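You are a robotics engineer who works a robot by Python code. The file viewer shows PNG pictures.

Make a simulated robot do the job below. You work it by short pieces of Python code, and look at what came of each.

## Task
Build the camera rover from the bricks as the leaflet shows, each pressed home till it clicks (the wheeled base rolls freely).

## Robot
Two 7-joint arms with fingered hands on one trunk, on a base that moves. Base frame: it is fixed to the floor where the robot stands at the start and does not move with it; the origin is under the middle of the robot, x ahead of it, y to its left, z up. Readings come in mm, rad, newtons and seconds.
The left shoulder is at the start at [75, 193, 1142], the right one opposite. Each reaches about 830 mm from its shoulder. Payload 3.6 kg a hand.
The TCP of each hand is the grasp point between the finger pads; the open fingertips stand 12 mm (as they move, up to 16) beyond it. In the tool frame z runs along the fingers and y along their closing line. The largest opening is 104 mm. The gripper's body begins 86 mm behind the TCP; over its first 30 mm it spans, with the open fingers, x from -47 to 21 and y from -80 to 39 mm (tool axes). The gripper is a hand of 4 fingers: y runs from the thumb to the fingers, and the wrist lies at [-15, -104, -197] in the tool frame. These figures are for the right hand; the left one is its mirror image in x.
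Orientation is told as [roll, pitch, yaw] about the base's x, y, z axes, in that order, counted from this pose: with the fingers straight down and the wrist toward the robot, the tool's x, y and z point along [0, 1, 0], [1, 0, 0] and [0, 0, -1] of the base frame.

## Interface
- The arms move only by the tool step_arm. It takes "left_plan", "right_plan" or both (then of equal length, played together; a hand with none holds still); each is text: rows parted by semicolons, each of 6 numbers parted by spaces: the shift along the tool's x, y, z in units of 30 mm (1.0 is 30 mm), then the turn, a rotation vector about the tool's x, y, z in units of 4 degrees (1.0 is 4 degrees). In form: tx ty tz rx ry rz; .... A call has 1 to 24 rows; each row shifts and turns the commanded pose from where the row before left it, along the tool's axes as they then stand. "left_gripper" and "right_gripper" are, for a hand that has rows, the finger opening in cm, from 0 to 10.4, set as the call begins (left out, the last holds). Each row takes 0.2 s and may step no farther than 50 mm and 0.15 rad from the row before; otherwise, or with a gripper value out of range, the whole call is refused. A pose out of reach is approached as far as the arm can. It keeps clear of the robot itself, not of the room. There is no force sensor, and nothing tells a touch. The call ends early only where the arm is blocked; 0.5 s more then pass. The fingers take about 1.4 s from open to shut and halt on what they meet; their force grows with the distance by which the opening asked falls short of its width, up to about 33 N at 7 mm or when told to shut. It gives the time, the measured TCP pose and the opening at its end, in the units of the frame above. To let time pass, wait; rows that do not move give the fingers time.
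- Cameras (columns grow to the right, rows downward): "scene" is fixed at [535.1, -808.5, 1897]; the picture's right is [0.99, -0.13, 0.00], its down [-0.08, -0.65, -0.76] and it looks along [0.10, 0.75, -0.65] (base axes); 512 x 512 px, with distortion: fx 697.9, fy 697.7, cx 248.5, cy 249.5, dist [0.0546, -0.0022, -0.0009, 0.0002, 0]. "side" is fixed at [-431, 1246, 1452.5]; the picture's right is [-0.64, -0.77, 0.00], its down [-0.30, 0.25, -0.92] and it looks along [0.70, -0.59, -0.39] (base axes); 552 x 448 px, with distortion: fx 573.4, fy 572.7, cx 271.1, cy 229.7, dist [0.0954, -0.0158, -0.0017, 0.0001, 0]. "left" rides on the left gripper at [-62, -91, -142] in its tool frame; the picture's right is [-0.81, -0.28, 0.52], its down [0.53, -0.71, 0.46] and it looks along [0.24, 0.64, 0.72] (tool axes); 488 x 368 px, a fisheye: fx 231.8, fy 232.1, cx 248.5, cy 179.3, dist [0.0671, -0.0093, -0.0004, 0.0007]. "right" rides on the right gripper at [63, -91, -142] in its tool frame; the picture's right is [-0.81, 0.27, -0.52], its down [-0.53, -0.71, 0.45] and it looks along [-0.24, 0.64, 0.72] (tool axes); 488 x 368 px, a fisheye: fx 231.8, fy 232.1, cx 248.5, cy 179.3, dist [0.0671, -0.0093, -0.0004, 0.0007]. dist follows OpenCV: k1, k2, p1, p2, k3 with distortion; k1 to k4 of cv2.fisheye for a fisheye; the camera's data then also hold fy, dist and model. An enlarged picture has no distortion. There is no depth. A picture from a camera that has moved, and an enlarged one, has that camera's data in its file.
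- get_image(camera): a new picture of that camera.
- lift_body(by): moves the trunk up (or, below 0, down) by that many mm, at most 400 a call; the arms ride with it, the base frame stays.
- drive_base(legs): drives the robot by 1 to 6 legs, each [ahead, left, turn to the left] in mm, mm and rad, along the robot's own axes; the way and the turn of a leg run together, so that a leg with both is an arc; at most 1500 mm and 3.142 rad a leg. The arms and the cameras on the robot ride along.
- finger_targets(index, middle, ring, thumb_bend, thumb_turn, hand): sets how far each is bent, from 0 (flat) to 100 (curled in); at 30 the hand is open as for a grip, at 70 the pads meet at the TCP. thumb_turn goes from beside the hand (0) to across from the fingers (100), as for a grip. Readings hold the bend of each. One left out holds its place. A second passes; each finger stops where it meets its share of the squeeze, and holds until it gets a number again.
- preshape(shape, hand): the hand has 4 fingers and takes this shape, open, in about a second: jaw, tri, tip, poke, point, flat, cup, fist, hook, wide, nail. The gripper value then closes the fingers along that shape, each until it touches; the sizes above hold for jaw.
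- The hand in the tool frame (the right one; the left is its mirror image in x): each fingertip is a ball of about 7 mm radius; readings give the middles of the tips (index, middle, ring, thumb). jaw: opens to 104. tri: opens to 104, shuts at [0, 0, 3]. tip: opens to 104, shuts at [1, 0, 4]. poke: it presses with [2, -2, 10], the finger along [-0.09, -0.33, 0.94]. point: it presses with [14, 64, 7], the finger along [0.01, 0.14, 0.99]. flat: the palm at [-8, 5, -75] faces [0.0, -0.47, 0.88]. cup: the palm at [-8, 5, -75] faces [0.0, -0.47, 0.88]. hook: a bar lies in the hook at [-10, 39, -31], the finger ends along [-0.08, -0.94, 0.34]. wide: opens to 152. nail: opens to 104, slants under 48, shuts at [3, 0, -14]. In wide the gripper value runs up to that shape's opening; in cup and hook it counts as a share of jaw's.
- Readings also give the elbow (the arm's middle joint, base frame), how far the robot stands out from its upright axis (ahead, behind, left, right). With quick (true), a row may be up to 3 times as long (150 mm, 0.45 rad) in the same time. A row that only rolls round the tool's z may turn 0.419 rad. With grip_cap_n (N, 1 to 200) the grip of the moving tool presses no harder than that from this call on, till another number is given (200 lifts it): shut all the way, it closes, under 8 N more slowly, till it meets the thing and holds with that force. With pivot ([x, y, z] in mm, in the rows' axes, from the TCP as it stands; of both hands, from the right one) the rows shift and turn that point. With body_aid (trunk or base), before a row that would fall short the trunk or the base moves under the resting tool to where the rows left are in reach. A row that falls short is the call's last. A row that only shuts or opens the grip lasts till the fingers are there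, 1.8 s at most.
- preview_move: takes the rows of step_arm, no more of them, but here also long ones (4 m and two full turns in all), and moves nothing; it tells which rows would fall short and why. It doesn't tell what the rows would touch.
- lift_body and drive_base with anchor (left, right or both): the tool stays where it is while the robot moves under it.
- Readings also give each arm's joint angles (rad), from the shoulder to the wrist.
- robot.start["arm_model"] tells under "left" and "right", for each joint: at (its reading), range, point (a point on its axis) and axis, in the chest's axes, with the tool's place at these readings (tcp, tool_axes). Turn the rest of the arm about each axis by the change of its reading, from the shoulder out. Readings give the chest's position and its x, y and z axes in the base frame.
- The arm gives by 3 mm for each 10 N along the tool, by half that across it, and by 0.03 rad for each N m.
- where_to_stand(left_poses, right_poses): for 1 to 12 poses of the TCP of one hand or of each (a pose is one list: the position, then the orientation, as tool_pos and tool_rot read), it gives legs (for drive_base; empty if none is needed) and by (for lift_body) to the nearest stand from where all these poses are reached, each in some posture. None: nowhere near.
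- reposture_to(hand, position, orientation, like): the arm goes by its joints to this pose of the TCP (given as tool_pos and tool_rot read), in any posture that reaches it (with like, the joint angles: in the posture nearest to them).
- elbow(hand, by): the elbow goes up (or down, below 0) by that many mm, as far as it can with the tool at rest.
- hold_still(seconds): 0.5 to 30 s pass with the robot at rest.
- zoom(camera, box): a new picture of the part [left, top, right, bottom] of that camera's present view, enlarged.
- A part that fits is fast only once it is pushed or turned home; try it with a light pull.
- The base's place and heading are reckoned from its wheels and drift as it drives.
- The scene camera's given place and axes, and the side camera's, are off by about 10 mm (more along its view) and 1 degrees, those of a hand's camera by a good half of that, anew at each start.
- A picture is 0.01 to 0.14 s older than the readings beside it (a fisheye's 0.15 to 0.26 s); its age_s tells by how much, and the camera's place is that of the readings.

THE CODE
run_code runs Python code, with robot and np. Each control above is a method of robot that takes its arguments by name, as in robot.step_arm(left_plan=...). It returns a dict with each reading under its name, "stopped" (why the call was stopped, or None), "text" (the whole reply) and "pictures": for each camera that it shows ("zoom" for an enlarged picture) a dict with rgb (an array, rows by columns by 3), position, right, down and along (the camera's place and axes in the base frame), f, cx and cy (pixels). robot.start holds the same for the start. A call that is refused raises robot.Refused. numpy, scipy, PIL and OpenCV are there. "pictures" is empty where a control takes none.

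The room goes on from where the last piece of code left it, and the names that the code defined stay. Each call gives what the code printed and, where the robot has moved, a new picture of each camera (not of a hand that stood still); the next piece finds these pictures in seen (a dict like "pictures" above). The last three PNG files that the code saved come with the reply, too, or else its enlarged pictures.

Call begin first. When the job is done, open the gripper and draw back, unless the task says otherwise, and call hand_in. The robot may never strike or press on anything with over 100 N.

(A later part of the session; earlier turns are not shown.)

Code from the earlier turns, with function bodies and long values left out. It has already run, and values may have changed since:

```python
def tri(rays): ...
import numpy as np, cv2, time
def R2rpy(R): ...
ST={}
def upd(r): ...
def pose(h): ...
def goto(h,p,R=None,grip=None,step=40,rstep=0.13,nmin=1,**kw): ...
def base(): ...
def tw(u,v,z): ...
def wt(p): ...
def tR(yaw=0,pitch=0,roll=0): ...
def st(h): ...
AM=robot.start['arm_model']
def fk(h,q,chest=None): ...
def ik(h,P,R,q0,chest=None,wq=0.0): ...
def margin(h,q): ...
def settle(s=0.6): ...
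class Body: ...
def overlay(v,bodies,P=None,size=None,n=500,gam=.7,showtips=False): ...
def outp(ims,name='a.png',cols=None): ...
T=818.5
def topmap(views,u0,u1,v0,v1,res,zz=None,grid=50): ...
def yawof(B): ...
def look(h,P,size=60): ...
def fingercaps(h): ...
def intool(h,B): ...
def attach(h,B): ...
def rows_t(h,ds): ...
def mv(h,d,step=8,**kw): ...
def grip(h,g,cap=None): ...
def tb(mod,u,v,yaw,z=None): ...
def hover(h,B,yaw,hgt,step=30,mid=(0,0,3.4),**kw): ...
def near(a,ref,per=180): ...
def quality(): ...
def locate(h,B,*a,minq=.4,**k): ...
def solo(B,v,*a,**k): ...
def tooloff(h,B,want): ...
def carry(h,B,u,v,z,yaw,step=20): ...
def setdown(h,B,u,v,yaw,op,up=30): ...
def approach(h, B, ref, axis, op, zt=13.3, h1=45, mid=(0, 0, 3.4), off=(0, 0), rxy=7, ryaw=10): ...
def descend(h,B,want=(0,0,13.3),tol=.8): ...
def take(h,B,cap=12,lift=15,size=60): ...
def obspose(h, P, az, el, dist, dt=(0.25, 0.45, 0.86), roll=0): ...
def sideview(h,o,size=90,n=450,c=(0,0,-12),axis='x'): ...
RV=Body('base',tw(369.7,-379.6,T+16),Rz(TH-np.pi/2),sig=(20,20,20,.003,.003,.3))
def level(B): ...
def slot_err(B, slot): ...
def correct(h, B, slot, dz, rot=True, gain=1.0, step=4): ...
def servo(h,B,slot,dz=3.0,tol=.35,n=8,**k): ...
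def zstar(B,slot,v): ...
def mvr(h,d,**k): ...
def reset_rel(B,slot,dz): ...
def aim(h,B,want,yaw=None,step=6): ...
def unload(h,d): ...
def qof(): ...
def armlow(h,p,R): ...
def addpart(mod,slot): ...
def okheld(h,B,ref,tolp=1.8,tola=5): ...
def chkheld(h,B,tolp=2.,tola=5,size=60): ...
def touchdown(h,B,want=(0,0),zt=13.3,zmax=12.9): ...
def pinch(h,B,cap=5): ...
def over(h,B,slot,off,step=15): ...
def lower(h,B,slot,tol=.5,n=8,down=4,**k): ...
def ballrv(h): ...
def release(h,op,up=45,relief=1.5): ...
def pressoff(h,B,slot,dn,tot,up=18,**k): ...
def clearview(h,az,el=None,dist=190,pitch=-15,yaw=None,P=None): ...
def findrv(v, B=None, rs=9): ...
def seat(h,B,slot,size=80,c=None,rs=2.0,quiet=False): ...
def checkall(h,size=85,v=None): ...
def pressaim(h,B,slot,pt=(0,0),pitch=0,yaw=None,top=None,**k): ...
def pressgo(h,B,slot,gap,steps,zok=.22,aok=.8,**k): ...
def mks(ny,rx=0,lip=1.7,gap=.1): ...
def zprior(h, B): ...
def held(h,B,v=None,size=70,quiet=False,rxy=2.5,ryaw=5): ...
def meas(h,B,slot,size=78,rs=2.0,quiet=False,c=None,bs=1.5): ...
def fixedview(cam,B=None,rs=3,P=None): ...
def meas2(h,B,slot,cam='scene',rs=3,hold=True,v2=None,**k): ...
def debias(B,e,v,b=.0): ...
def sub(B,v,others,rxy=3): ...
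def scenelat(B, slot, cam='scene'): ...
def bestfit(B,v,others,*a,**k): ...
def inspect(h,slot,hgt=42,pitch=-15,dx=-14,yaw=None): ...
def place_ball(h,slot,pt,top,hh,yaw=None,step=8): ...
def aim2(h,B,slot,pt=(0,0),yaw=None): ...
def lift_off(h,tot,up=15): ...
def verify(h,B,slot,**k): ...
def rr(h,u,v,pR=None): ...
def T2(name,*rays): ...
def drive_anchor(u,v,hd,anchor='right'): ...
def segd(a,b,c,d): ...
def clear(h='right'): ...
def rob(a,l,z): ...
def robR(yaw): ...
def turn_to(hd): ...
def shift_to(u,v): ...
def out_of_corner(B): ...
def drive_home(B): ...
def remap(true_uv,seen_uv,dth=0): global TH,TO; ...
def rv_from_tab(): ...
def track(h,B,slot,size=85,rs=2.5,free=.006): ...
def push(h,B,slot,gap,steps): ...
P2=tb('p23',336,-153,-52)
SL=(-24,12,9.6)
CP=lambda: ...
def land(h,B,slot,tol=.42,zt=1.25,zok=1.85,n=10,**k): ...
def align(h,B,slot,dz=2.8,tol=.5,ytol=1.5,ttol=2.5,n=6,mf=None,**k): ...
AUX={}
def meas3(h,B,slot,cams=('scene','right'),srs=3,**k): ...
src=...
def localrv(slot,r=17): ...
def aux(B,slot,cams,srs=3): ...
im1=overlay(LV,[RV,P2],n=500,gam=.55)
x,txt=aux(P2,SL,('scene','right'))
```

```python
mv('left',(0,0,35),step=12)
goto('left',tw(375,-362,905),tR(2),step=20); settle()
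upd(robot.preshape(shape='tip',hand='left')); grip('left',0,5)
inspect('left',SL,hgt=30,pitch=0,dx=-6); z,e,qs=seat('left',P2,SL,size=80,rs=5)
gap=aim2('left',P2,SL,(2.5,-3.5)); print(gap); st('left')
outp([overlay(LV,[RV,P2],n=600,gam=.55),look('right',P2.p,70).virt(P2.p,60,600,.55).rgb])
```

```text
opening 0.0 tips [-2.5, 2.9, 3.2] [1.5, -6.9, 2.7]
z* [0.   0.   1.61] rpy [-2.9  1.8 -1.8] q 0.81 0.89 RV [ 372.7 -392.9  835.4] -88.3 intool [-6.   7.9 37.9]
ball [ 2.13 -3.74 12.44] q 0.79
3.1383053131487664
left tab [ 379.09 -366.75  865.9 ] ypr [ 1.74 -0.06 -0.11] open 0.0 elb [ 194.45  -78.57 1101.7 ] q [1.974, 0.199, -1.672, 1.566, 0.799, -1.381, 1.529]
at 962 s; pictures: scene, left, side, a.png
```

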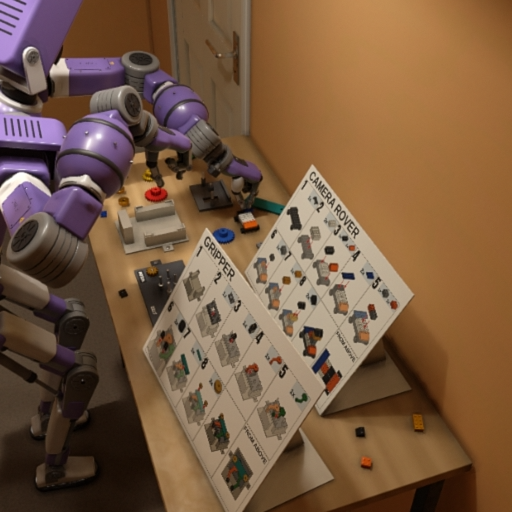

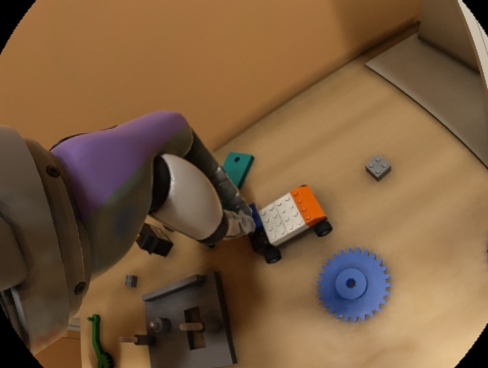

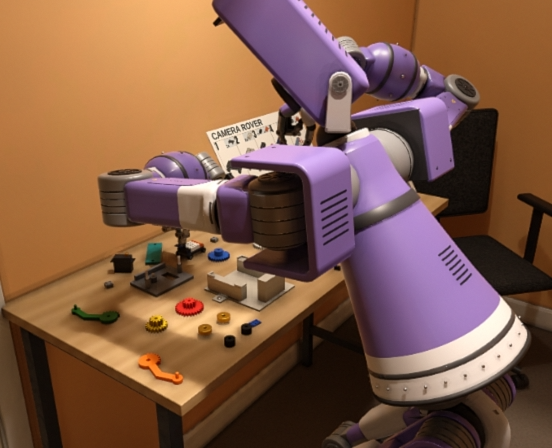

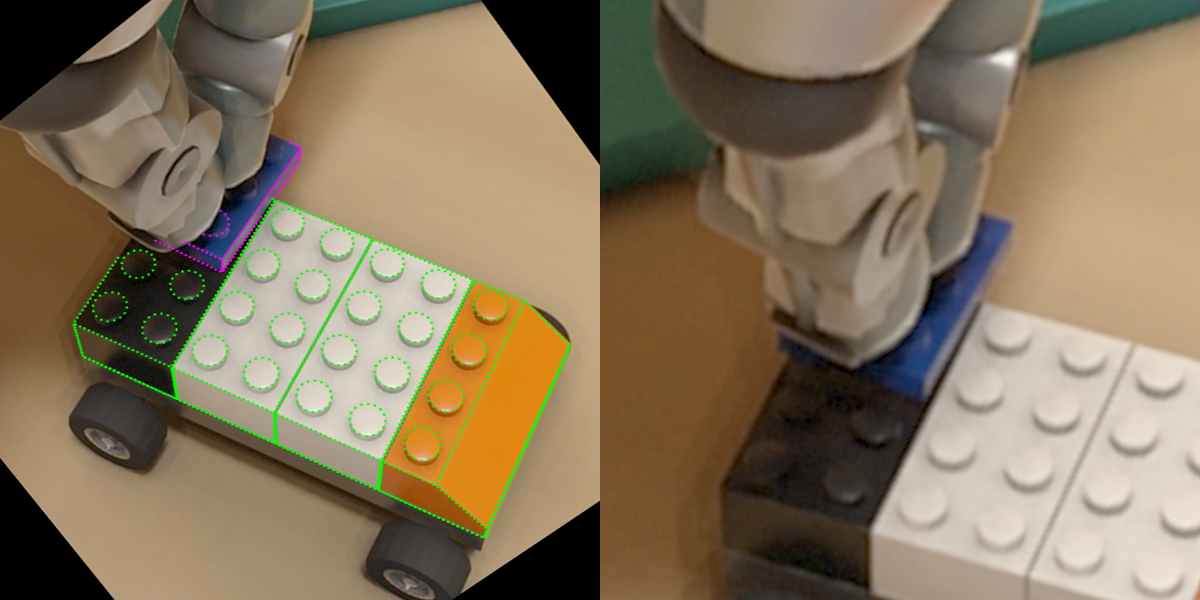

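```python
mvr('left',(.6,1.5,0)); track('left',P2,SL); b=ballrv('left'); print(b-SL,ST['left_fingertips'])
gap=b[2]-(9.6+3.2+1.4)-9.3
tot=push('left',P2,SL,gap,[1.5,2,2.5]); z,e,qs=seat('left',P2,SL,size=80)
outp([overlay(LV,[RV,P2],n=600,gam=.55),look('right',P2.p,70).virt(P2.p,60,600,.55).rgb])
```

```text
[ 2.92 -1.97 17.34] [[-2.5, 2.9, 3.2], [8.3, -3.9, -57.5], [25.1, -5.0, -64.5], [1.5, -6.9, 2.7]]
1.5 ball [ 1.9 -1.5 13.7] q 0.84 tilt 0.4 RV [ 371.2 -392.5  835.3] [-2.5, 2.9, 3.2] [1.5, -6.9, 2.7]
3.5 ball [ 2.4 -1.3 12.8] q 0.84 tilt 0.5 RV [ 371.4 -392.1  834.6] [-1.5, 1.7, 2.8] [0.8, -8.0, 3.3]
6.0 ball [ 3.3 -2.1 12.6] q 0.84 tilt 0.5 RV [ 371.6 -391.5  834.7] [-1.5, 2.6, 5.1] [0.8, -8.0, 3.3]
z* [-0.02 -0.01  1.2 ] rpy [-0.7  0.9 -0.3] q 0.83 0.96 RV [ 371.5 -391.5  834.7] -88.2 intool [ 2.9  2.8 15.4]
at 968 s; pictures: scene, left, side, a.png
```

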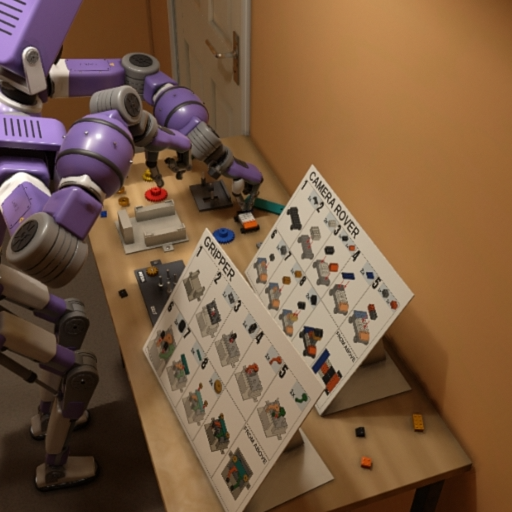

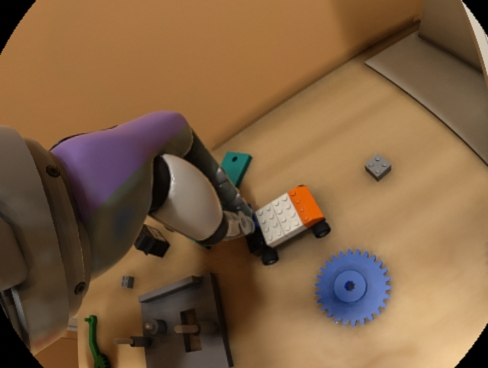

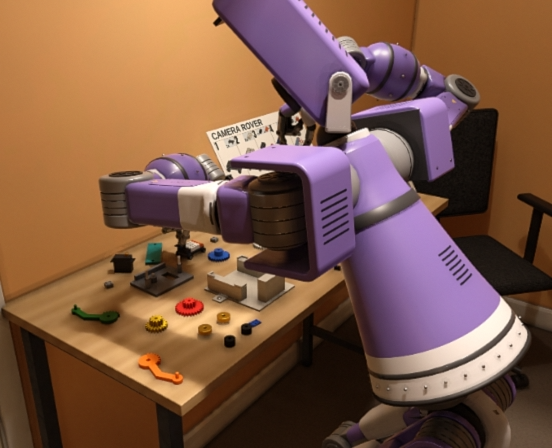

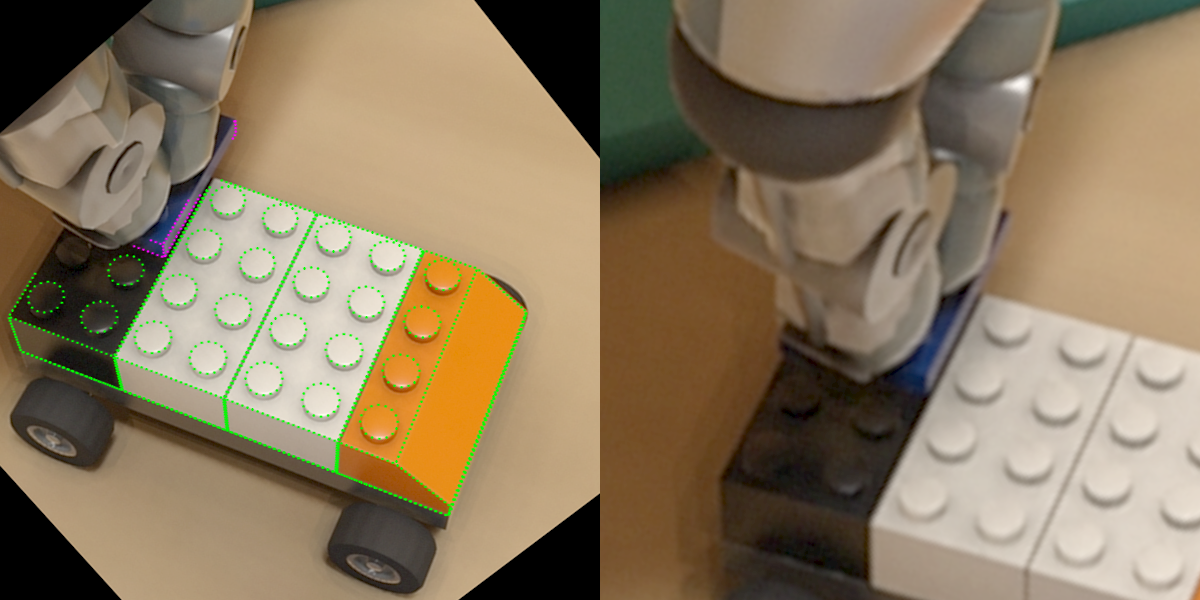

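```python
src='''
def pushon(h,B,slot,tot,steps,zok=.25,xmin=None,size=80):
    b0=ballrv(h)
    for d in steps:
        mv(h,(0,0,-d),step=1.5); tot+=d; q=track(h,B,slot,free=.05); tilt=np.degrees(np.arccos(min(1,RV.R[2,2]))); b=ballrv(h); t=ST[h+'_fingertips']
        print(tot,'ball',(b-slot).round(1),'q %.2f tilt %.1f'%(q,tilt),t[0],t[3])
        if q<.45 or tilt>2. or abs(b-b0)[:2].max()>3.5 or ST['last']['stopped'] or (xmin is not None and b[0]<xmin): print('drift'); break
        z,e,qs=seat(h,B,slot,size=size)
        if z[2]<zok and qs[1]>.6: print('home'); break
    level(RV); return tot
'''
open('lib33.py','w').write(src); exec(src)
tot=pushon('left',P2,SL,tot,[2,2,2],xmin=-22.3)
outp([overlay(LV,[RV,P2],n=600,gam=.55),look('right',P2.p,70).virt(P2.p,60,600,.55).rgb])
```

```text
8.0 ball [ 2.7 -1.4 12.3] q 0.82 tilt 0.5 [-3.0, 0.8, 2.7] [0.8, -8.0, 3.3]
z* [-0.01 -0.01  1.19] rpy [ 0.1  0.8 -0.4] q 0.84 0.85 RV [ 372.  -391.8  836.1] -88.2 intool [ 2.2  1.9 14.9]
10.0 ball [ 2.8 -1.2 12.1] q 0.83 tilt 0.4 [-3.0, 0.8, 2.7] [0.8, -8.0, 3.3]
z* [-0.02 -0.01  0.99] rpy [ 0.3  0.4 -0.3] q 0.83 0.86 RV [ 371.7 -391.3  836.1] -88.5 intool [ 2.1  1.6 14.7]
12.0 ball [ 2.6 -0.6 10.9] q 0.81 tilt 0.4 [-3.0, 0.8, 2.7] [1.7, -7.9, 2.9]
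z* [ 0.03  0.02 -0.97] rpy [-0.4 -4.5  0. ] q 0.82 0.77 RV [ 372.5 -392.   834.6] -88.6 intool [ 1.6  0.6 14.6]
home
at 972 s; pictures: scene, side, a.png
```

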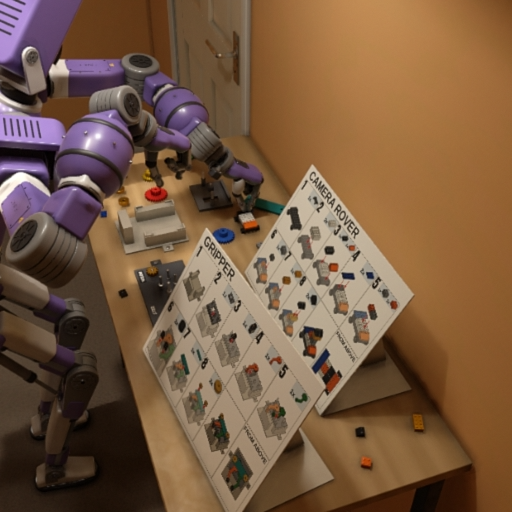

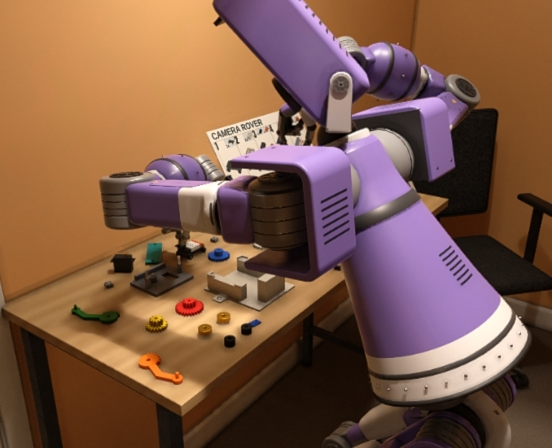

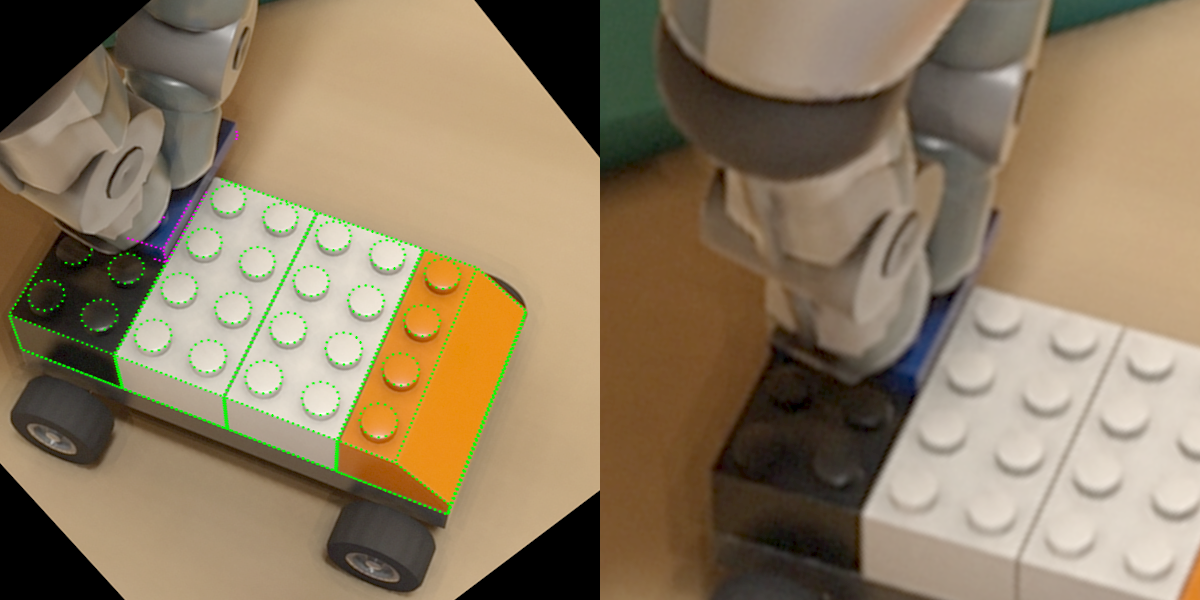

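```python
lift_off('left',tot)
inspect('left',SL,hgt=35,dx=-20); reset_rel(P2,SL,.2); z,e,qs=seat('left',P2,SL,rs=5); x,txt=aux(P2,SL,('scene','right')); print(x,txt)
outp([overlay(LV,[RV,P2],n=600,gam=.55),LV.virt(P2.p,45,600,.5).rgb])
```

```text
z* [-0.1  -0.03 -0.04] rpy [ 0.2 -0.1 -0.2] q 0.83 0.90 RV [ 372.2 -390.5  835.3] -88.6 intool [-16.6  -6.6  44.6]
[-0.08 -0.12 -0.09]  | scene [-0.   -0.27 -0.04] miss 0.43 q 0.82 0.71 | right [-0.06 -0.12 -0.08] miss 0.25 q 0.45 0.65
at 979 s; pictures: scene, left, side, a.png
```

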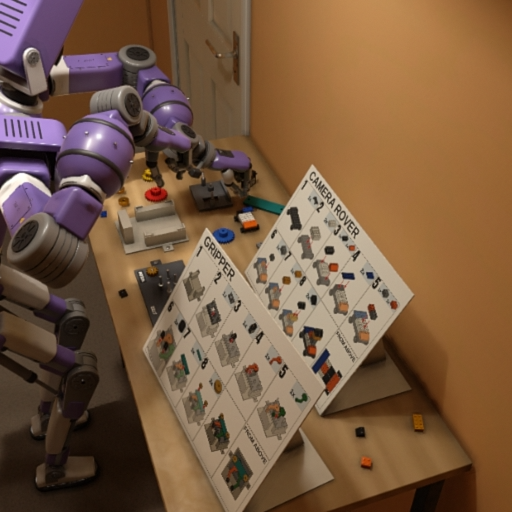

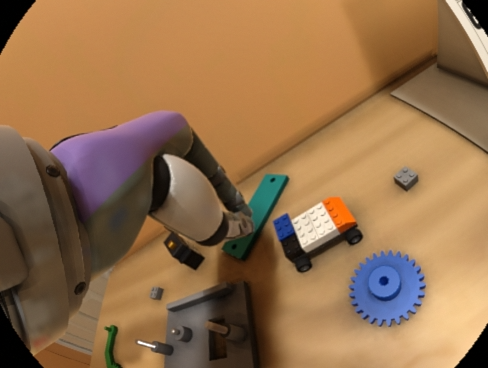

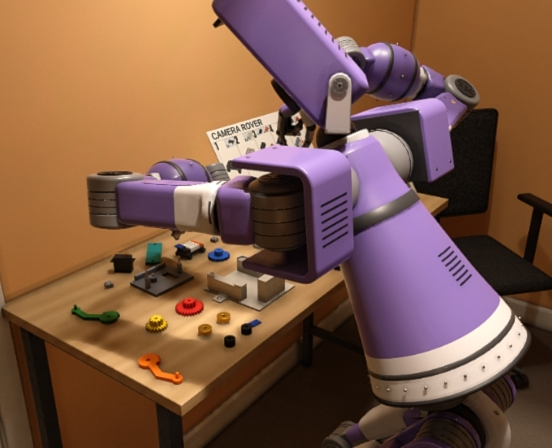

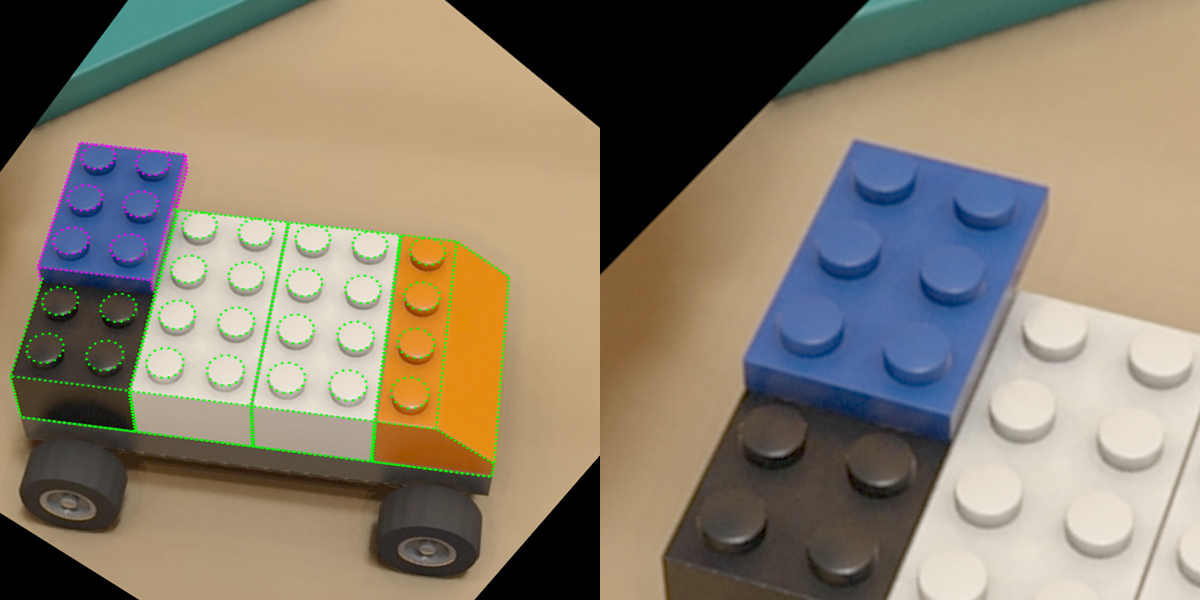

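```python
addpart('p23',SL); RVtab=(wt(RV.p),yawof(RV))
goto('left',tw(360,-330,960),tR(0),step=25); goto('left',tw(270,-236,960),tR(-5),step=25); settle(.5); st('left')
shift_to(-440,-297); settle(); base(); st('left'); st('right')
P1=tb('p23',36,-236,-5)
v=look('left',P1.p,160); outp([topmap([v],-40,140,-330,-140,.3,grid=20)])
```

```text
left tab [ 269.96 -237.81  962.1 ] ypr [-4.85  0.   -0.11] open 0.0 elb [ 139.19   74.68 1154.2 ] q [2.173, 0.733, -1.564, 2.297, 1.004, -1.525, 1.504]
robot [-444. -297.    0.] -1.0
base [-142.6, 489.6, 0.162] chest [-78.9, 498.7, 1148.1] travel [-370.0, 166.0] out [504.0, 268.0, 441.0, 568.0]
left tab [  21.61 -235.56  961.1 ] ypr [-4.96  0.06 -0.11] open 0.0 elb [-111.29   76.92 1153.6 ] q [2.173, 0.733, -1.564, 2.297, 1.004, -1.525, 1.506]
right tab [ -88.1  -535.44 1098.2 ] ypr [19.91  0.06  0.  ] open 25.6 elb [-336.76 -800.59 1185.9 ] q [0.272, 1.67, 0.946, 2.443, 1.791, -1.395, 0.649]
at 985 s; pictures: scene, right, left, side, a.png
```

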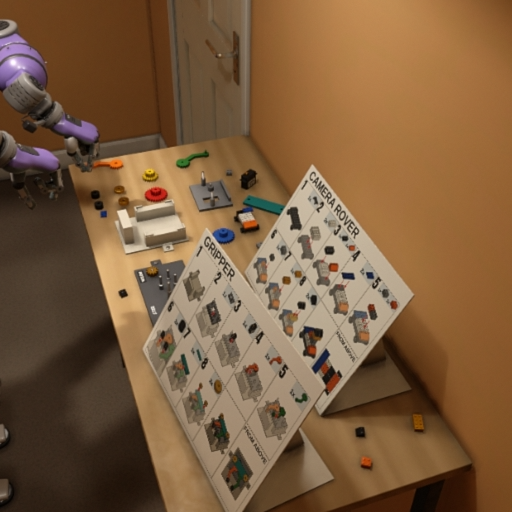

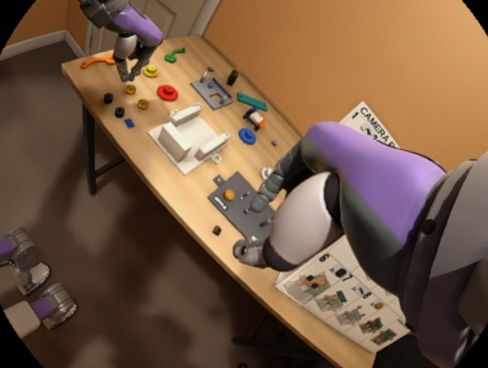

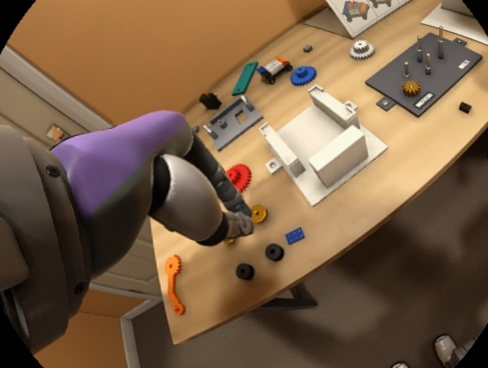

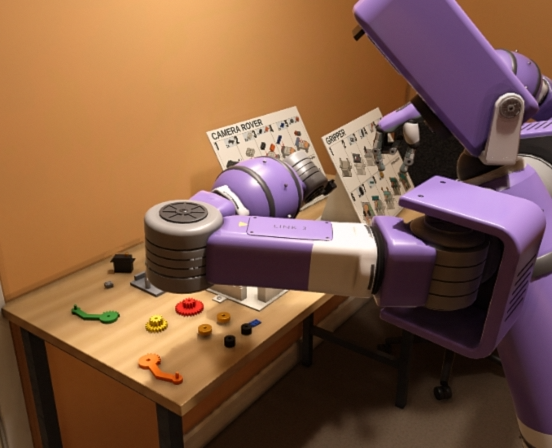

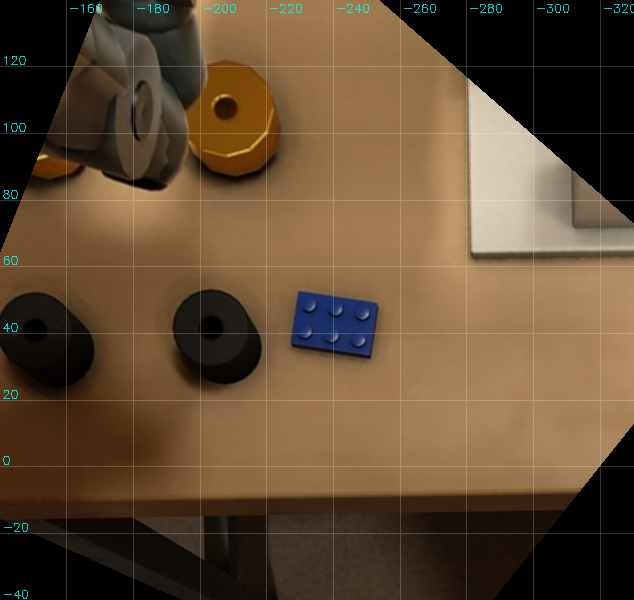

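```python
like=np.array([2.03,1.27,-0.81,2.11,1.6,-1.6,0.49])
for a in[(-88,-535,1098,20,0,0),(-60,-535,1080,20,0,0),(-60,-540,1060,20,-10,0)]:
    P,R=tw(*a[:3]),tR(*a[3:]); q,e=ik('right',P,R,like,wq=.3); pts=fk('right',q)[2]
    print(a,q.round(2),round(e,2),margin('right',q).min().round(2),wt(pts[3]).round(),wt(pts[5]).round())
print(np.array(AM['right']['range']))
```

```text
(-88, -535, 1098, 20, 0, 0) [ 2.04  1.46 -0.77  2.45  1.75 -1.53  0.67] 0.0 0.06 [-314. -801. 1155.] [-181. -585. 1295.]
(-60, -535, 1080, 20, 0, 0) [ 1.97  1.43 -0.82  2.41  1.64 -1.48  0.65] 0.0 0.1 [-300. -798. 1149.] [-153. -585. 1277.]
(-60, -540, 1060, 20, -10, 0) [ 1.22  1.81 -0.3   2.49  1.62 -0.94  0.57] 9.43 0.02 [-388. -797. 1206.] [-173. -607. 1242.]
[[-1.15  2.97]
 [-0.4   2.57]
 [-2.57  2.57]
 [ 0.03  2.51]
 [-2.86  2.86]
 [-2.01  2.01]
 [-3.    3.  ]]
at 985 s; pictures: none, as the robot has not moved
```

```python
P,R=tw(-60,-535,1080),tR(20); q,e=ik('right',P,R,like,wq=.3)
try:
    upd(robot.reposture_to(hand='right',position=[float(x) for x in P],orientation=[float(x) for x in R2rpy(R)],like=[float(x) for x in q]))
except robot.Refused as ex: print('refused',ex)
settle(); st('right'); base()
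upd(robot.preshape(shape='nail',hand='left'))
P1=tb('p23',42,-240,-8)
hover('left',P1,-8,55,mid=(0,0,-6),grip=27)
v=locate('left',P1,rxy=7,ryaw=10); print(P1.desc(),intool('left',P1),ST['left_fingertips'],ST['left_opening']); st('left')
outp([overlay(v,[P1],n=600,showtips=True)])
```

```text
right tab [ -60.97 -534.85 1080.7 ] ypr [19.91  0.06  0.06] open 25.6 elb [-333.39 -794.9  1194.7 ] q [0.377, 1.758, 0.756, 2.381, 1.765, -1.278, 0.62]
base [-142.5, 489.6, 0.162] chest [-76.0, 498.1, 1131.3] travel [-354.0, 183.0] out [504.0, 272.0, 442.0, 566.0]
 fit: ['l/0: 281 of 306']
tab [  41.72 -242.23  817.97] yaw -8.53 pitch 0.01 roll 0.03 [-0.32  0.04 50.23] [[-2.7, 20.4, -14.1], [7.7, -2.5, -47.0], [25.0, -7.1, -54.1], [-2.0, -22.0, -14.8]] 27.5
left tab [  42.41 -240.23  869.2 ] ypr [-7.94  0.06 -0.06] open 27.5 elb [-104.7    74.61 1100.6 ] q [2.002, 0.721, -1.681, 2.199, 0.754, -1.367, 1.464]
at 992 s; pictures: scene, right, left, side, a.png
```

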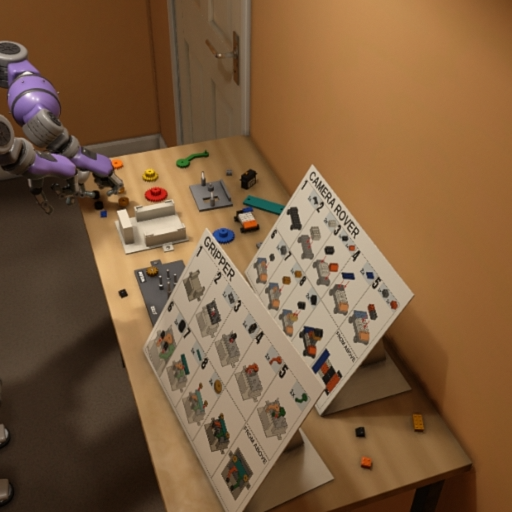

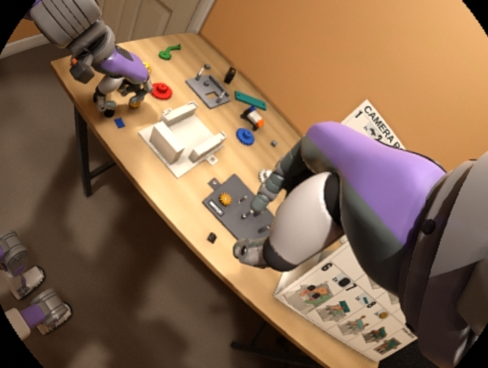

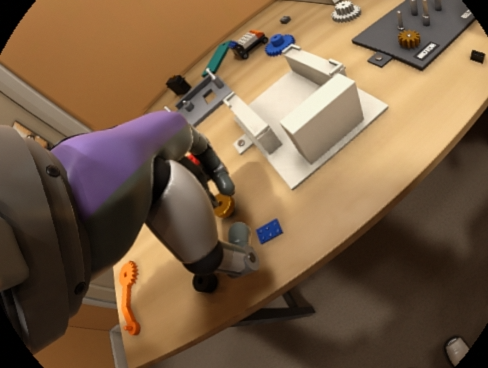

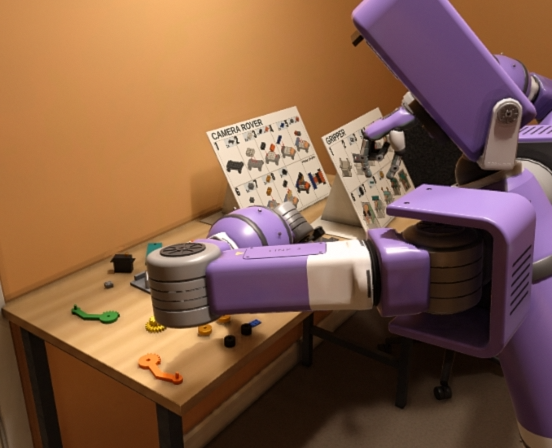

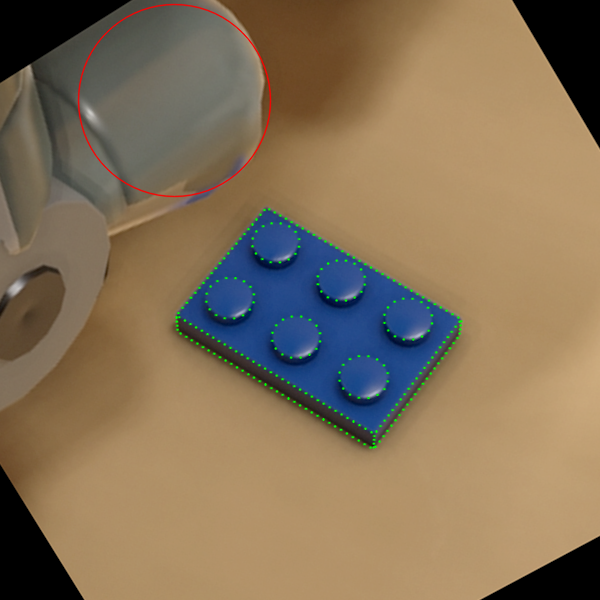

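```python
hover('left',P1,near(yawof(P1),-8),14,mid=(-1.8,0,-6),step=10)
v=locate('left',P1,rxy=3,ryaw=2.5); print(P1.desc(),intool('left',P1))
v=descend('left',P1,(-1.8,-.3,-4.0))
for i in range(5):
    d=tooloff('left',P1,(-1.8,-.3,0)); mv('left',(d[0]*(abs(d[0])>.6),d[1]*(abs(d[1])>.6),-1)); v=locate('left',P1,rxy=2.5,ryaw=0,quiet=True,minq=.3); t=intool('left',P1); print(t,wt(pose('left')[0]),ST['left_fingertips'])
    if t[2]<-6.2: break
outp([overlay(v,[P1],n=600,showtips=True)])
```

```text
fit: ['l/0: 219 of 248']
tab [  41.93 -241.25  819.51] yaw -8.63 pitch -0.00 roll 0.05 [-2.89  0.56  7.6 ]
 intool [-1.15 -0.94 -2.56]
 intool [-1.31  0.82 -3.82]
 intool [-2.07 -0.43 -3.7 ]
[-2.17 -0.48 -4.83] [  42.91 -237.48  814.5 ] [[-2.7, 20.4, -14.1], [7.7, -2.5, -47.0], [25.0, -7.1, -54.1], [-2.0, -22.0, -14.8]]
[-2.19 -0.6  -6.02] [  44.52 -237.56  814.6 ] [[-2.7, 20.4, -14.1], [7.7, -2.5, -47.0], [25.0, -7.1, -54.1], [-2.0, -22.0, -14.8]]
[-2.93 -0.82 -6.61] [  43.75 -236.21  813.9 ] [[-2.7, 20.4, -14.1], [7.7, -2.5, -47.0], [25.0, -7.1, -54.1], [-2.0, -22.0, -14.8]]
at 1000 s; pictures: scene, left, side, a.png
```

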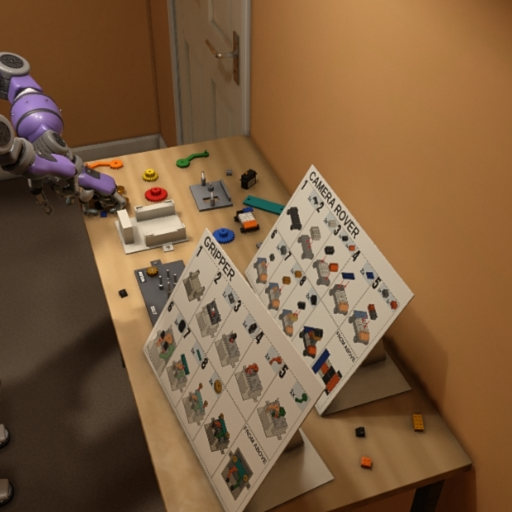

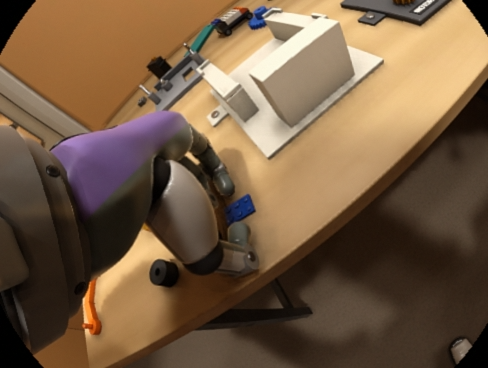

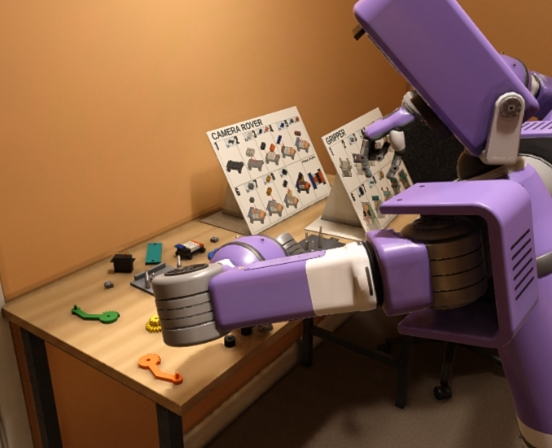

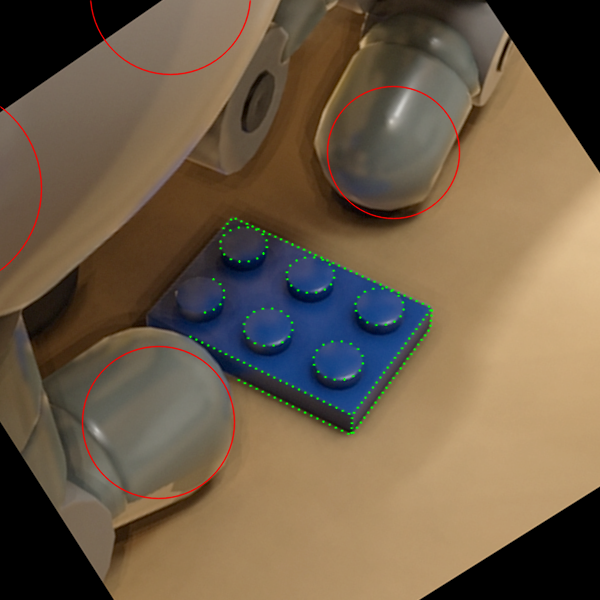

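```python
d=tooloff('left',P1,(-2.0,-.5,0)); mv('left',(d[0],d[1],-1)); v=locate('left',P1,rxy=2.5,ryaw=0,quiet=True,minq=.3); t=intool('left',P1); print(t,ST['left_fingertips'])
assert t[2]<-6.1 and abs(t[0]+2)<1.6
grip('left',0,5); attach('left',P1)
v=held('left',P1,size=55); print(P1.desc(),intool('left',P1),quality()); im1=overlay(v,[P1],n=600,showtips=True)
assert quality()>.6 and P1.R[2,2]>.997
mv('left',(0,0,8),step=4)
v=held('left',P1,size=55); print(P1.desc(),intool('left',P1),quality(),ST['left_opening'],ST['left_fingertips'])
outp([im1,overlay(v,[P1],n=600,showtips=True)])
```

```text
[-1.88 -0.91 -6.26] [[-2.7, 20.4, -14.1], [7.7, -2.5, -47.0], [25.0, -7.1, -54.1], [-2.0, -22.0, -14.8]]
 opening 11.7 tips [-2.5, 12.3, -13.7] [-2.8, -15.0, -15.3]
 fit: ['l/0: 143 of 164']
tab [  40.78 -240.99  816.97] yaw -9.04 pitch -0.15 roll 0.88 [-1.2  -0.96 -5.07] 0.8719512195121951
 fit: ['l/0: 140 of 159']
tab [  41.78 -241.33  824.19] yaw -9.06 pitch 0.03 roll 5.11 [-1.36 -0.91 -5.89] 0.8805031446540881 10.5 [[-3.6, 11.9, -12.7], [8.4, -2.5, -57.5], [25.1, -5.5, -63.8], [-2.8, -15.0, -15.3]]
at 1004 s; pictures: scene, left, side, a.png
```

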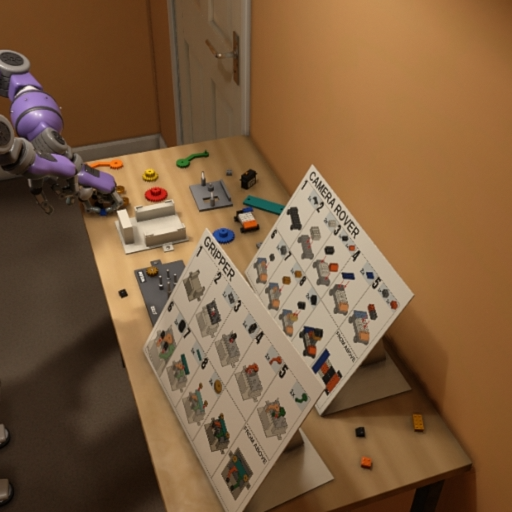

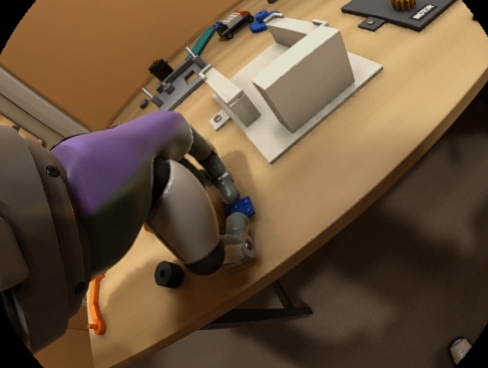

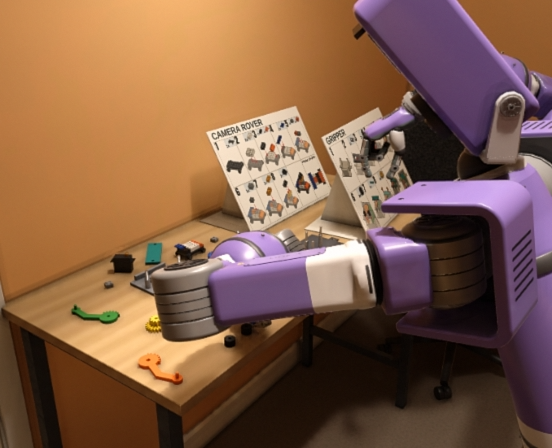

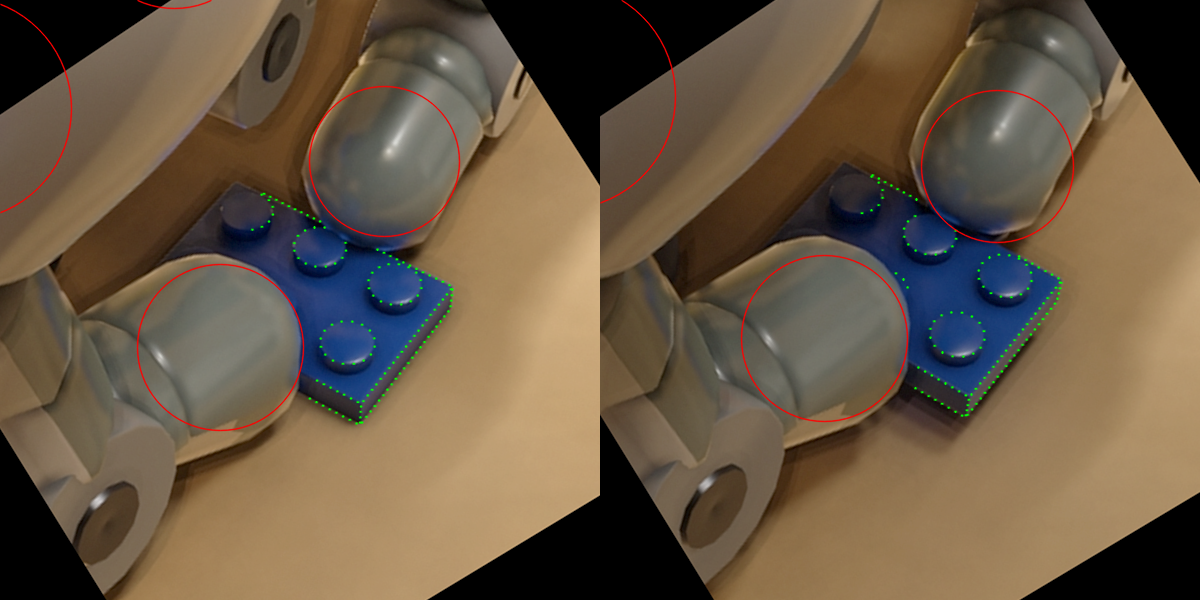

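```python
P1.ref=intool('left',P1)
mv('left',(10,0,30),step=8); mv('left',(30,0,50),step=14); chkheld('left',P1,tola=14)
shift_to(-197,-297); settle(); chkheld('left',P1,tola=14); st('left'); st('right')
v=look('left',RV.p+[0,0,8],130); q=findrv(v,None,14); print(q,wt(RV.p),yawof(RV))
outp([overlay(v,[RV],n=600,gam=.55)])
```

```text
held tab [  81.3  -241.64  904.25] yaw -8.90 pitch 0.50 roll 7.87 [-1.34 -1.06 -5.74] 10.5 q 0.86
robot [-190. -299.    0.] -0.8
 held tab [ 330.54 -244.33  903.83] yaw -9.29 pitch 0.26 roll 8.15 [-1.24 -0.89 -5.53] 10.5 q 0.83
left tab [ 332.27 -241.64  899.3 ] ypr [-8.97  0.   -0.11] open 10.5 elb [ 146.32   70.25 1121.  ] q [2.032, 0.698, -1.637, 2.053, 0.848, -1.306, 1.335]
right tab [ 187.69 -536.55 1081.  ] ypr [19.56 -0.11  0.  ] open 25.6 elb [ -93.83 -799.12 1205.7 ] q [0.349, 1.737, 0.7, 2.41, 1.703, -1.244, 0.63]
0.8170441001191895 [ 372.77 -394.9   835.74] -88.76644085299748
at 1010 s; pictures: scene, right, left, side, a.png
```

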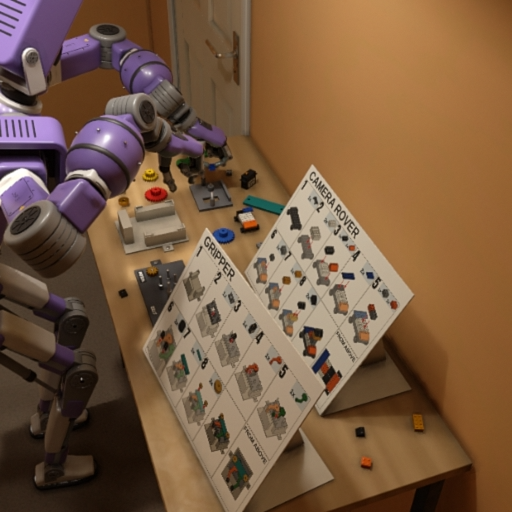

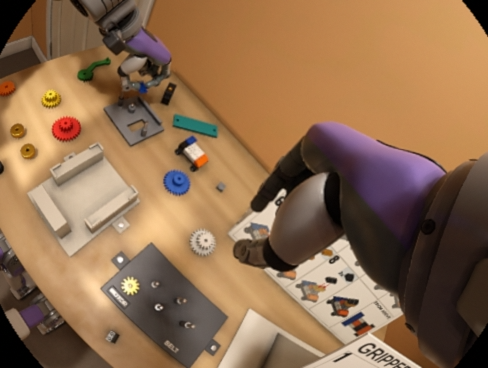

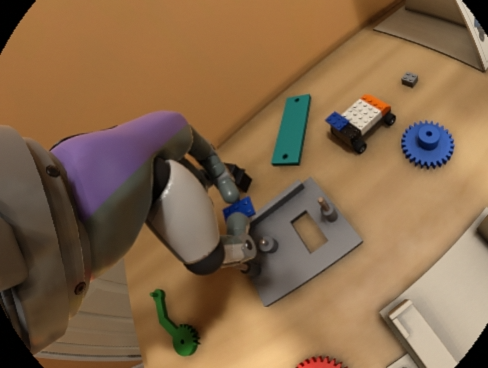

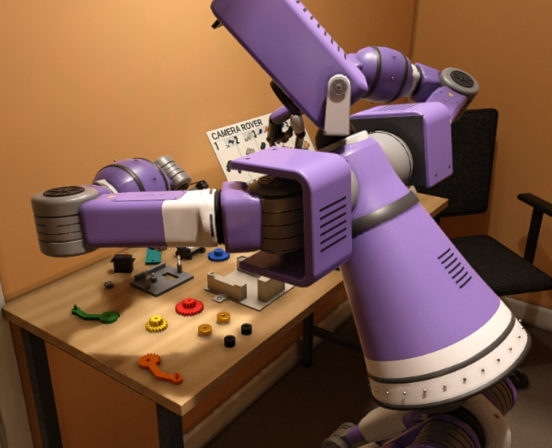

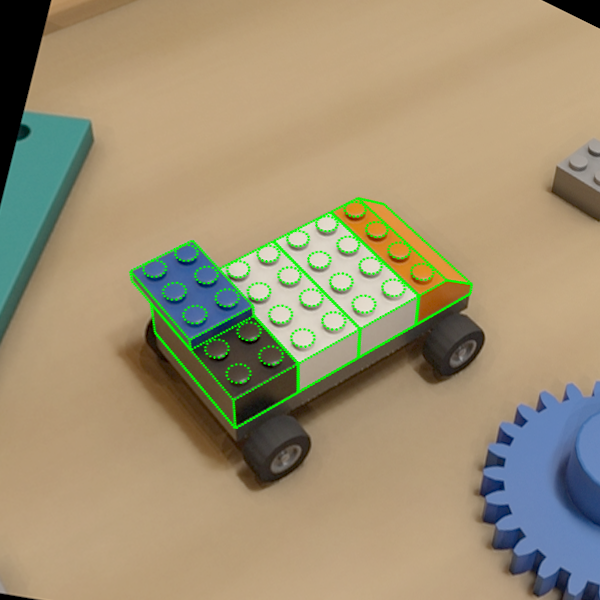

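```python
SL=(-24,-12,9.6)
carry('left',P1,358,-330,T+75,-70,step=18)
over('left',P1,SL,(0,-1.8,15)); st('left')
CP=lambda: RV.p+RV.R@np.array([-12,-6,11])
e=meas('left',P1,SL,size=80,c=CP(),rs=4)
e=meas3('left',P1,SL,size=80,c=CP(),srs=14)
outp([overlay(LV,[RV,P1],n=500,gam=.55)]+[overlay(AUX[c],[RV,P1],n=500,gam=.55,size=80) for c in('scene','right')])
```

```text
left tab [ 361.63 -369.49  855.  ] ypr [-88.56  -0.34  -8.37] open 10.2 elb [ 189.34  -66.37 1068.2 ] q [1.857, 0.237, -1.45, 1.077, 1.895, -1.121, -0.794]
err [-0.06 -2.34 14.58] rpy [ 1.1 -0.3 -2. ] z* [ 0.83 -1.96 13.28] q 0.75 0.86 RV [ 374.2 -391.9  835.6] -88.6 intool [-1.3 -1.  -5.3] 10.2
ERR [-0.73 -2.56 15.62] rpy [ 1.3 -0.3 -1.9] z* [ 0.83 -1.95 13.34] mono [ 0.1 -2.3 14.4]  | scene [-0.71 -2.44 15.7 ] miss 0.37 q 0.51 0.65 | right [-0.78 -2.69 15.64] miss 0.17 q 0.88 0.69 in [-1.3 -1.1 -5.3]
at 1015 s; pictures: scene, left, side, a.png
```

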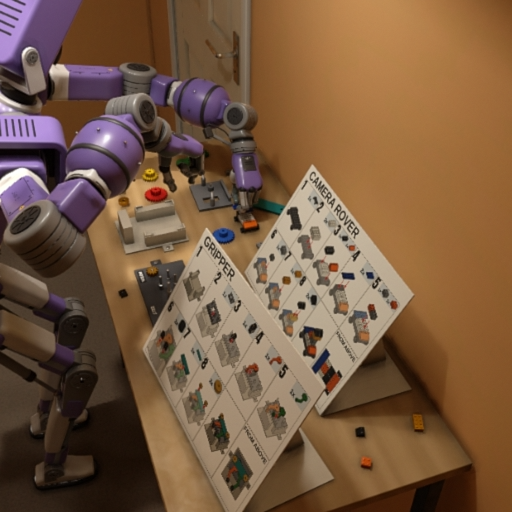

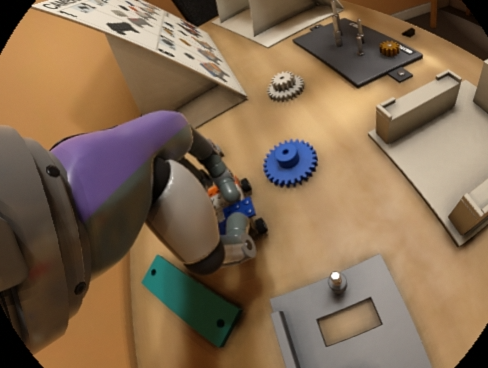

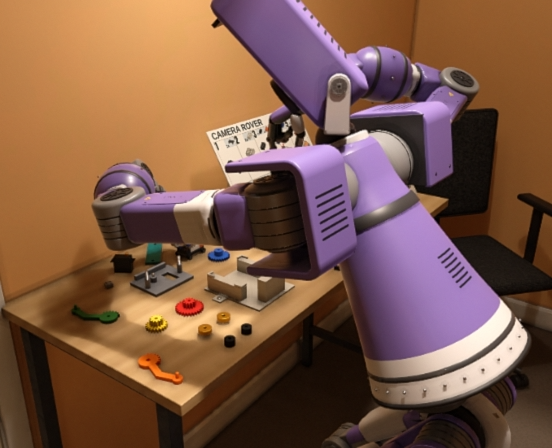

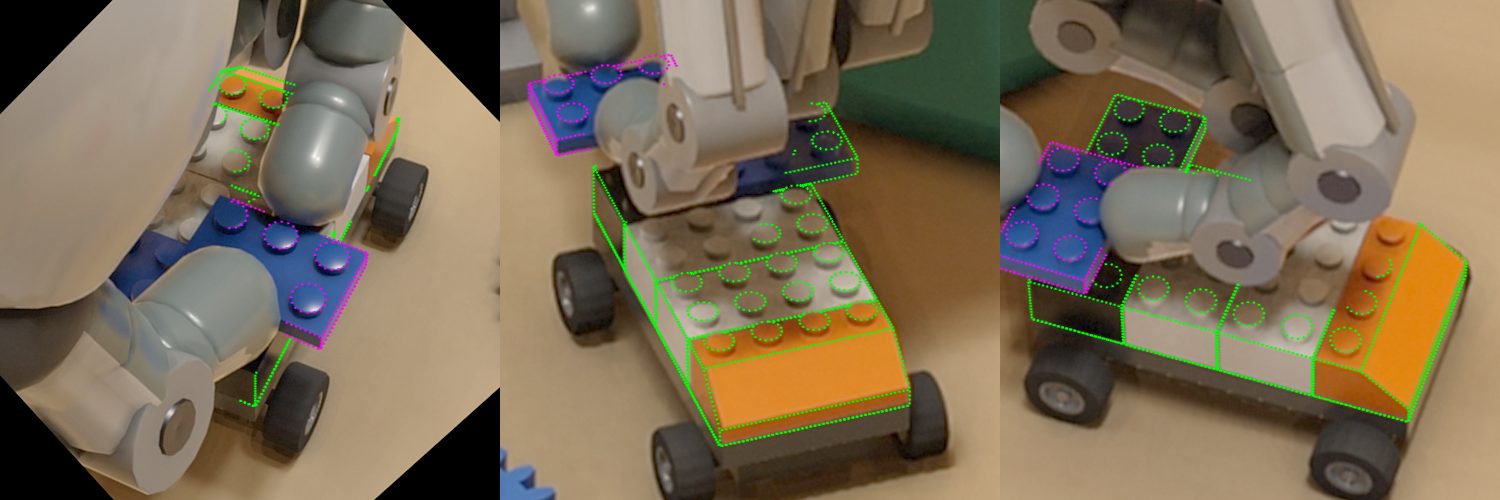

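```python
correct('left',P1,(-24,-13.5,9.6),6.0); e=meas3('left',P1,SL,size=80,c=CP())
mvr('left',np.r_[-e[0],-1.2-e[1],2.8-e[2]]); e=meas3('left',P1,SL,size=80,c=CP())
def show3(B,size=70,n=500): outp([overlay(LV,[RV,B],n=n,gam=.55)]+[overlay(AUX[c],[RV,B],P=(B.p+RV.p)/2+[0,0,4],n=n,gam=.55,size=size) for c in('scene','right') if c in AUX])
show3(P1)
```

```text
ERR [-0.33 -0.95  6.31] rpy [ 0.4 -0.2 -0.1] z* [ 0.31 -0.7   5.38] mono [-0.1 -0.9  5.9]  | scene [-0.27 -0.87  6.3 ] miss 0.19 q 0.71 0.60 | right [-0.41 -1.06  6.41] miss 0.13 q 0.84 0.65 in [-1.4 -1.2 -5.6]
Traceback (most recent call last):
  File "code166", line 2, in <module>
    mvr('left',np.r_[-e[0],-1.2-e[1],2.8-e[2]]); e=meas3('left',P1,SL,size=80,c=CP())
                                                   ~~~~~^^^^^^^^^^^^^^^^^^^^^^^^^^^^^
RuntimeError: poor fit
at 1017 s; pictures: scene, left, side, a.png
```

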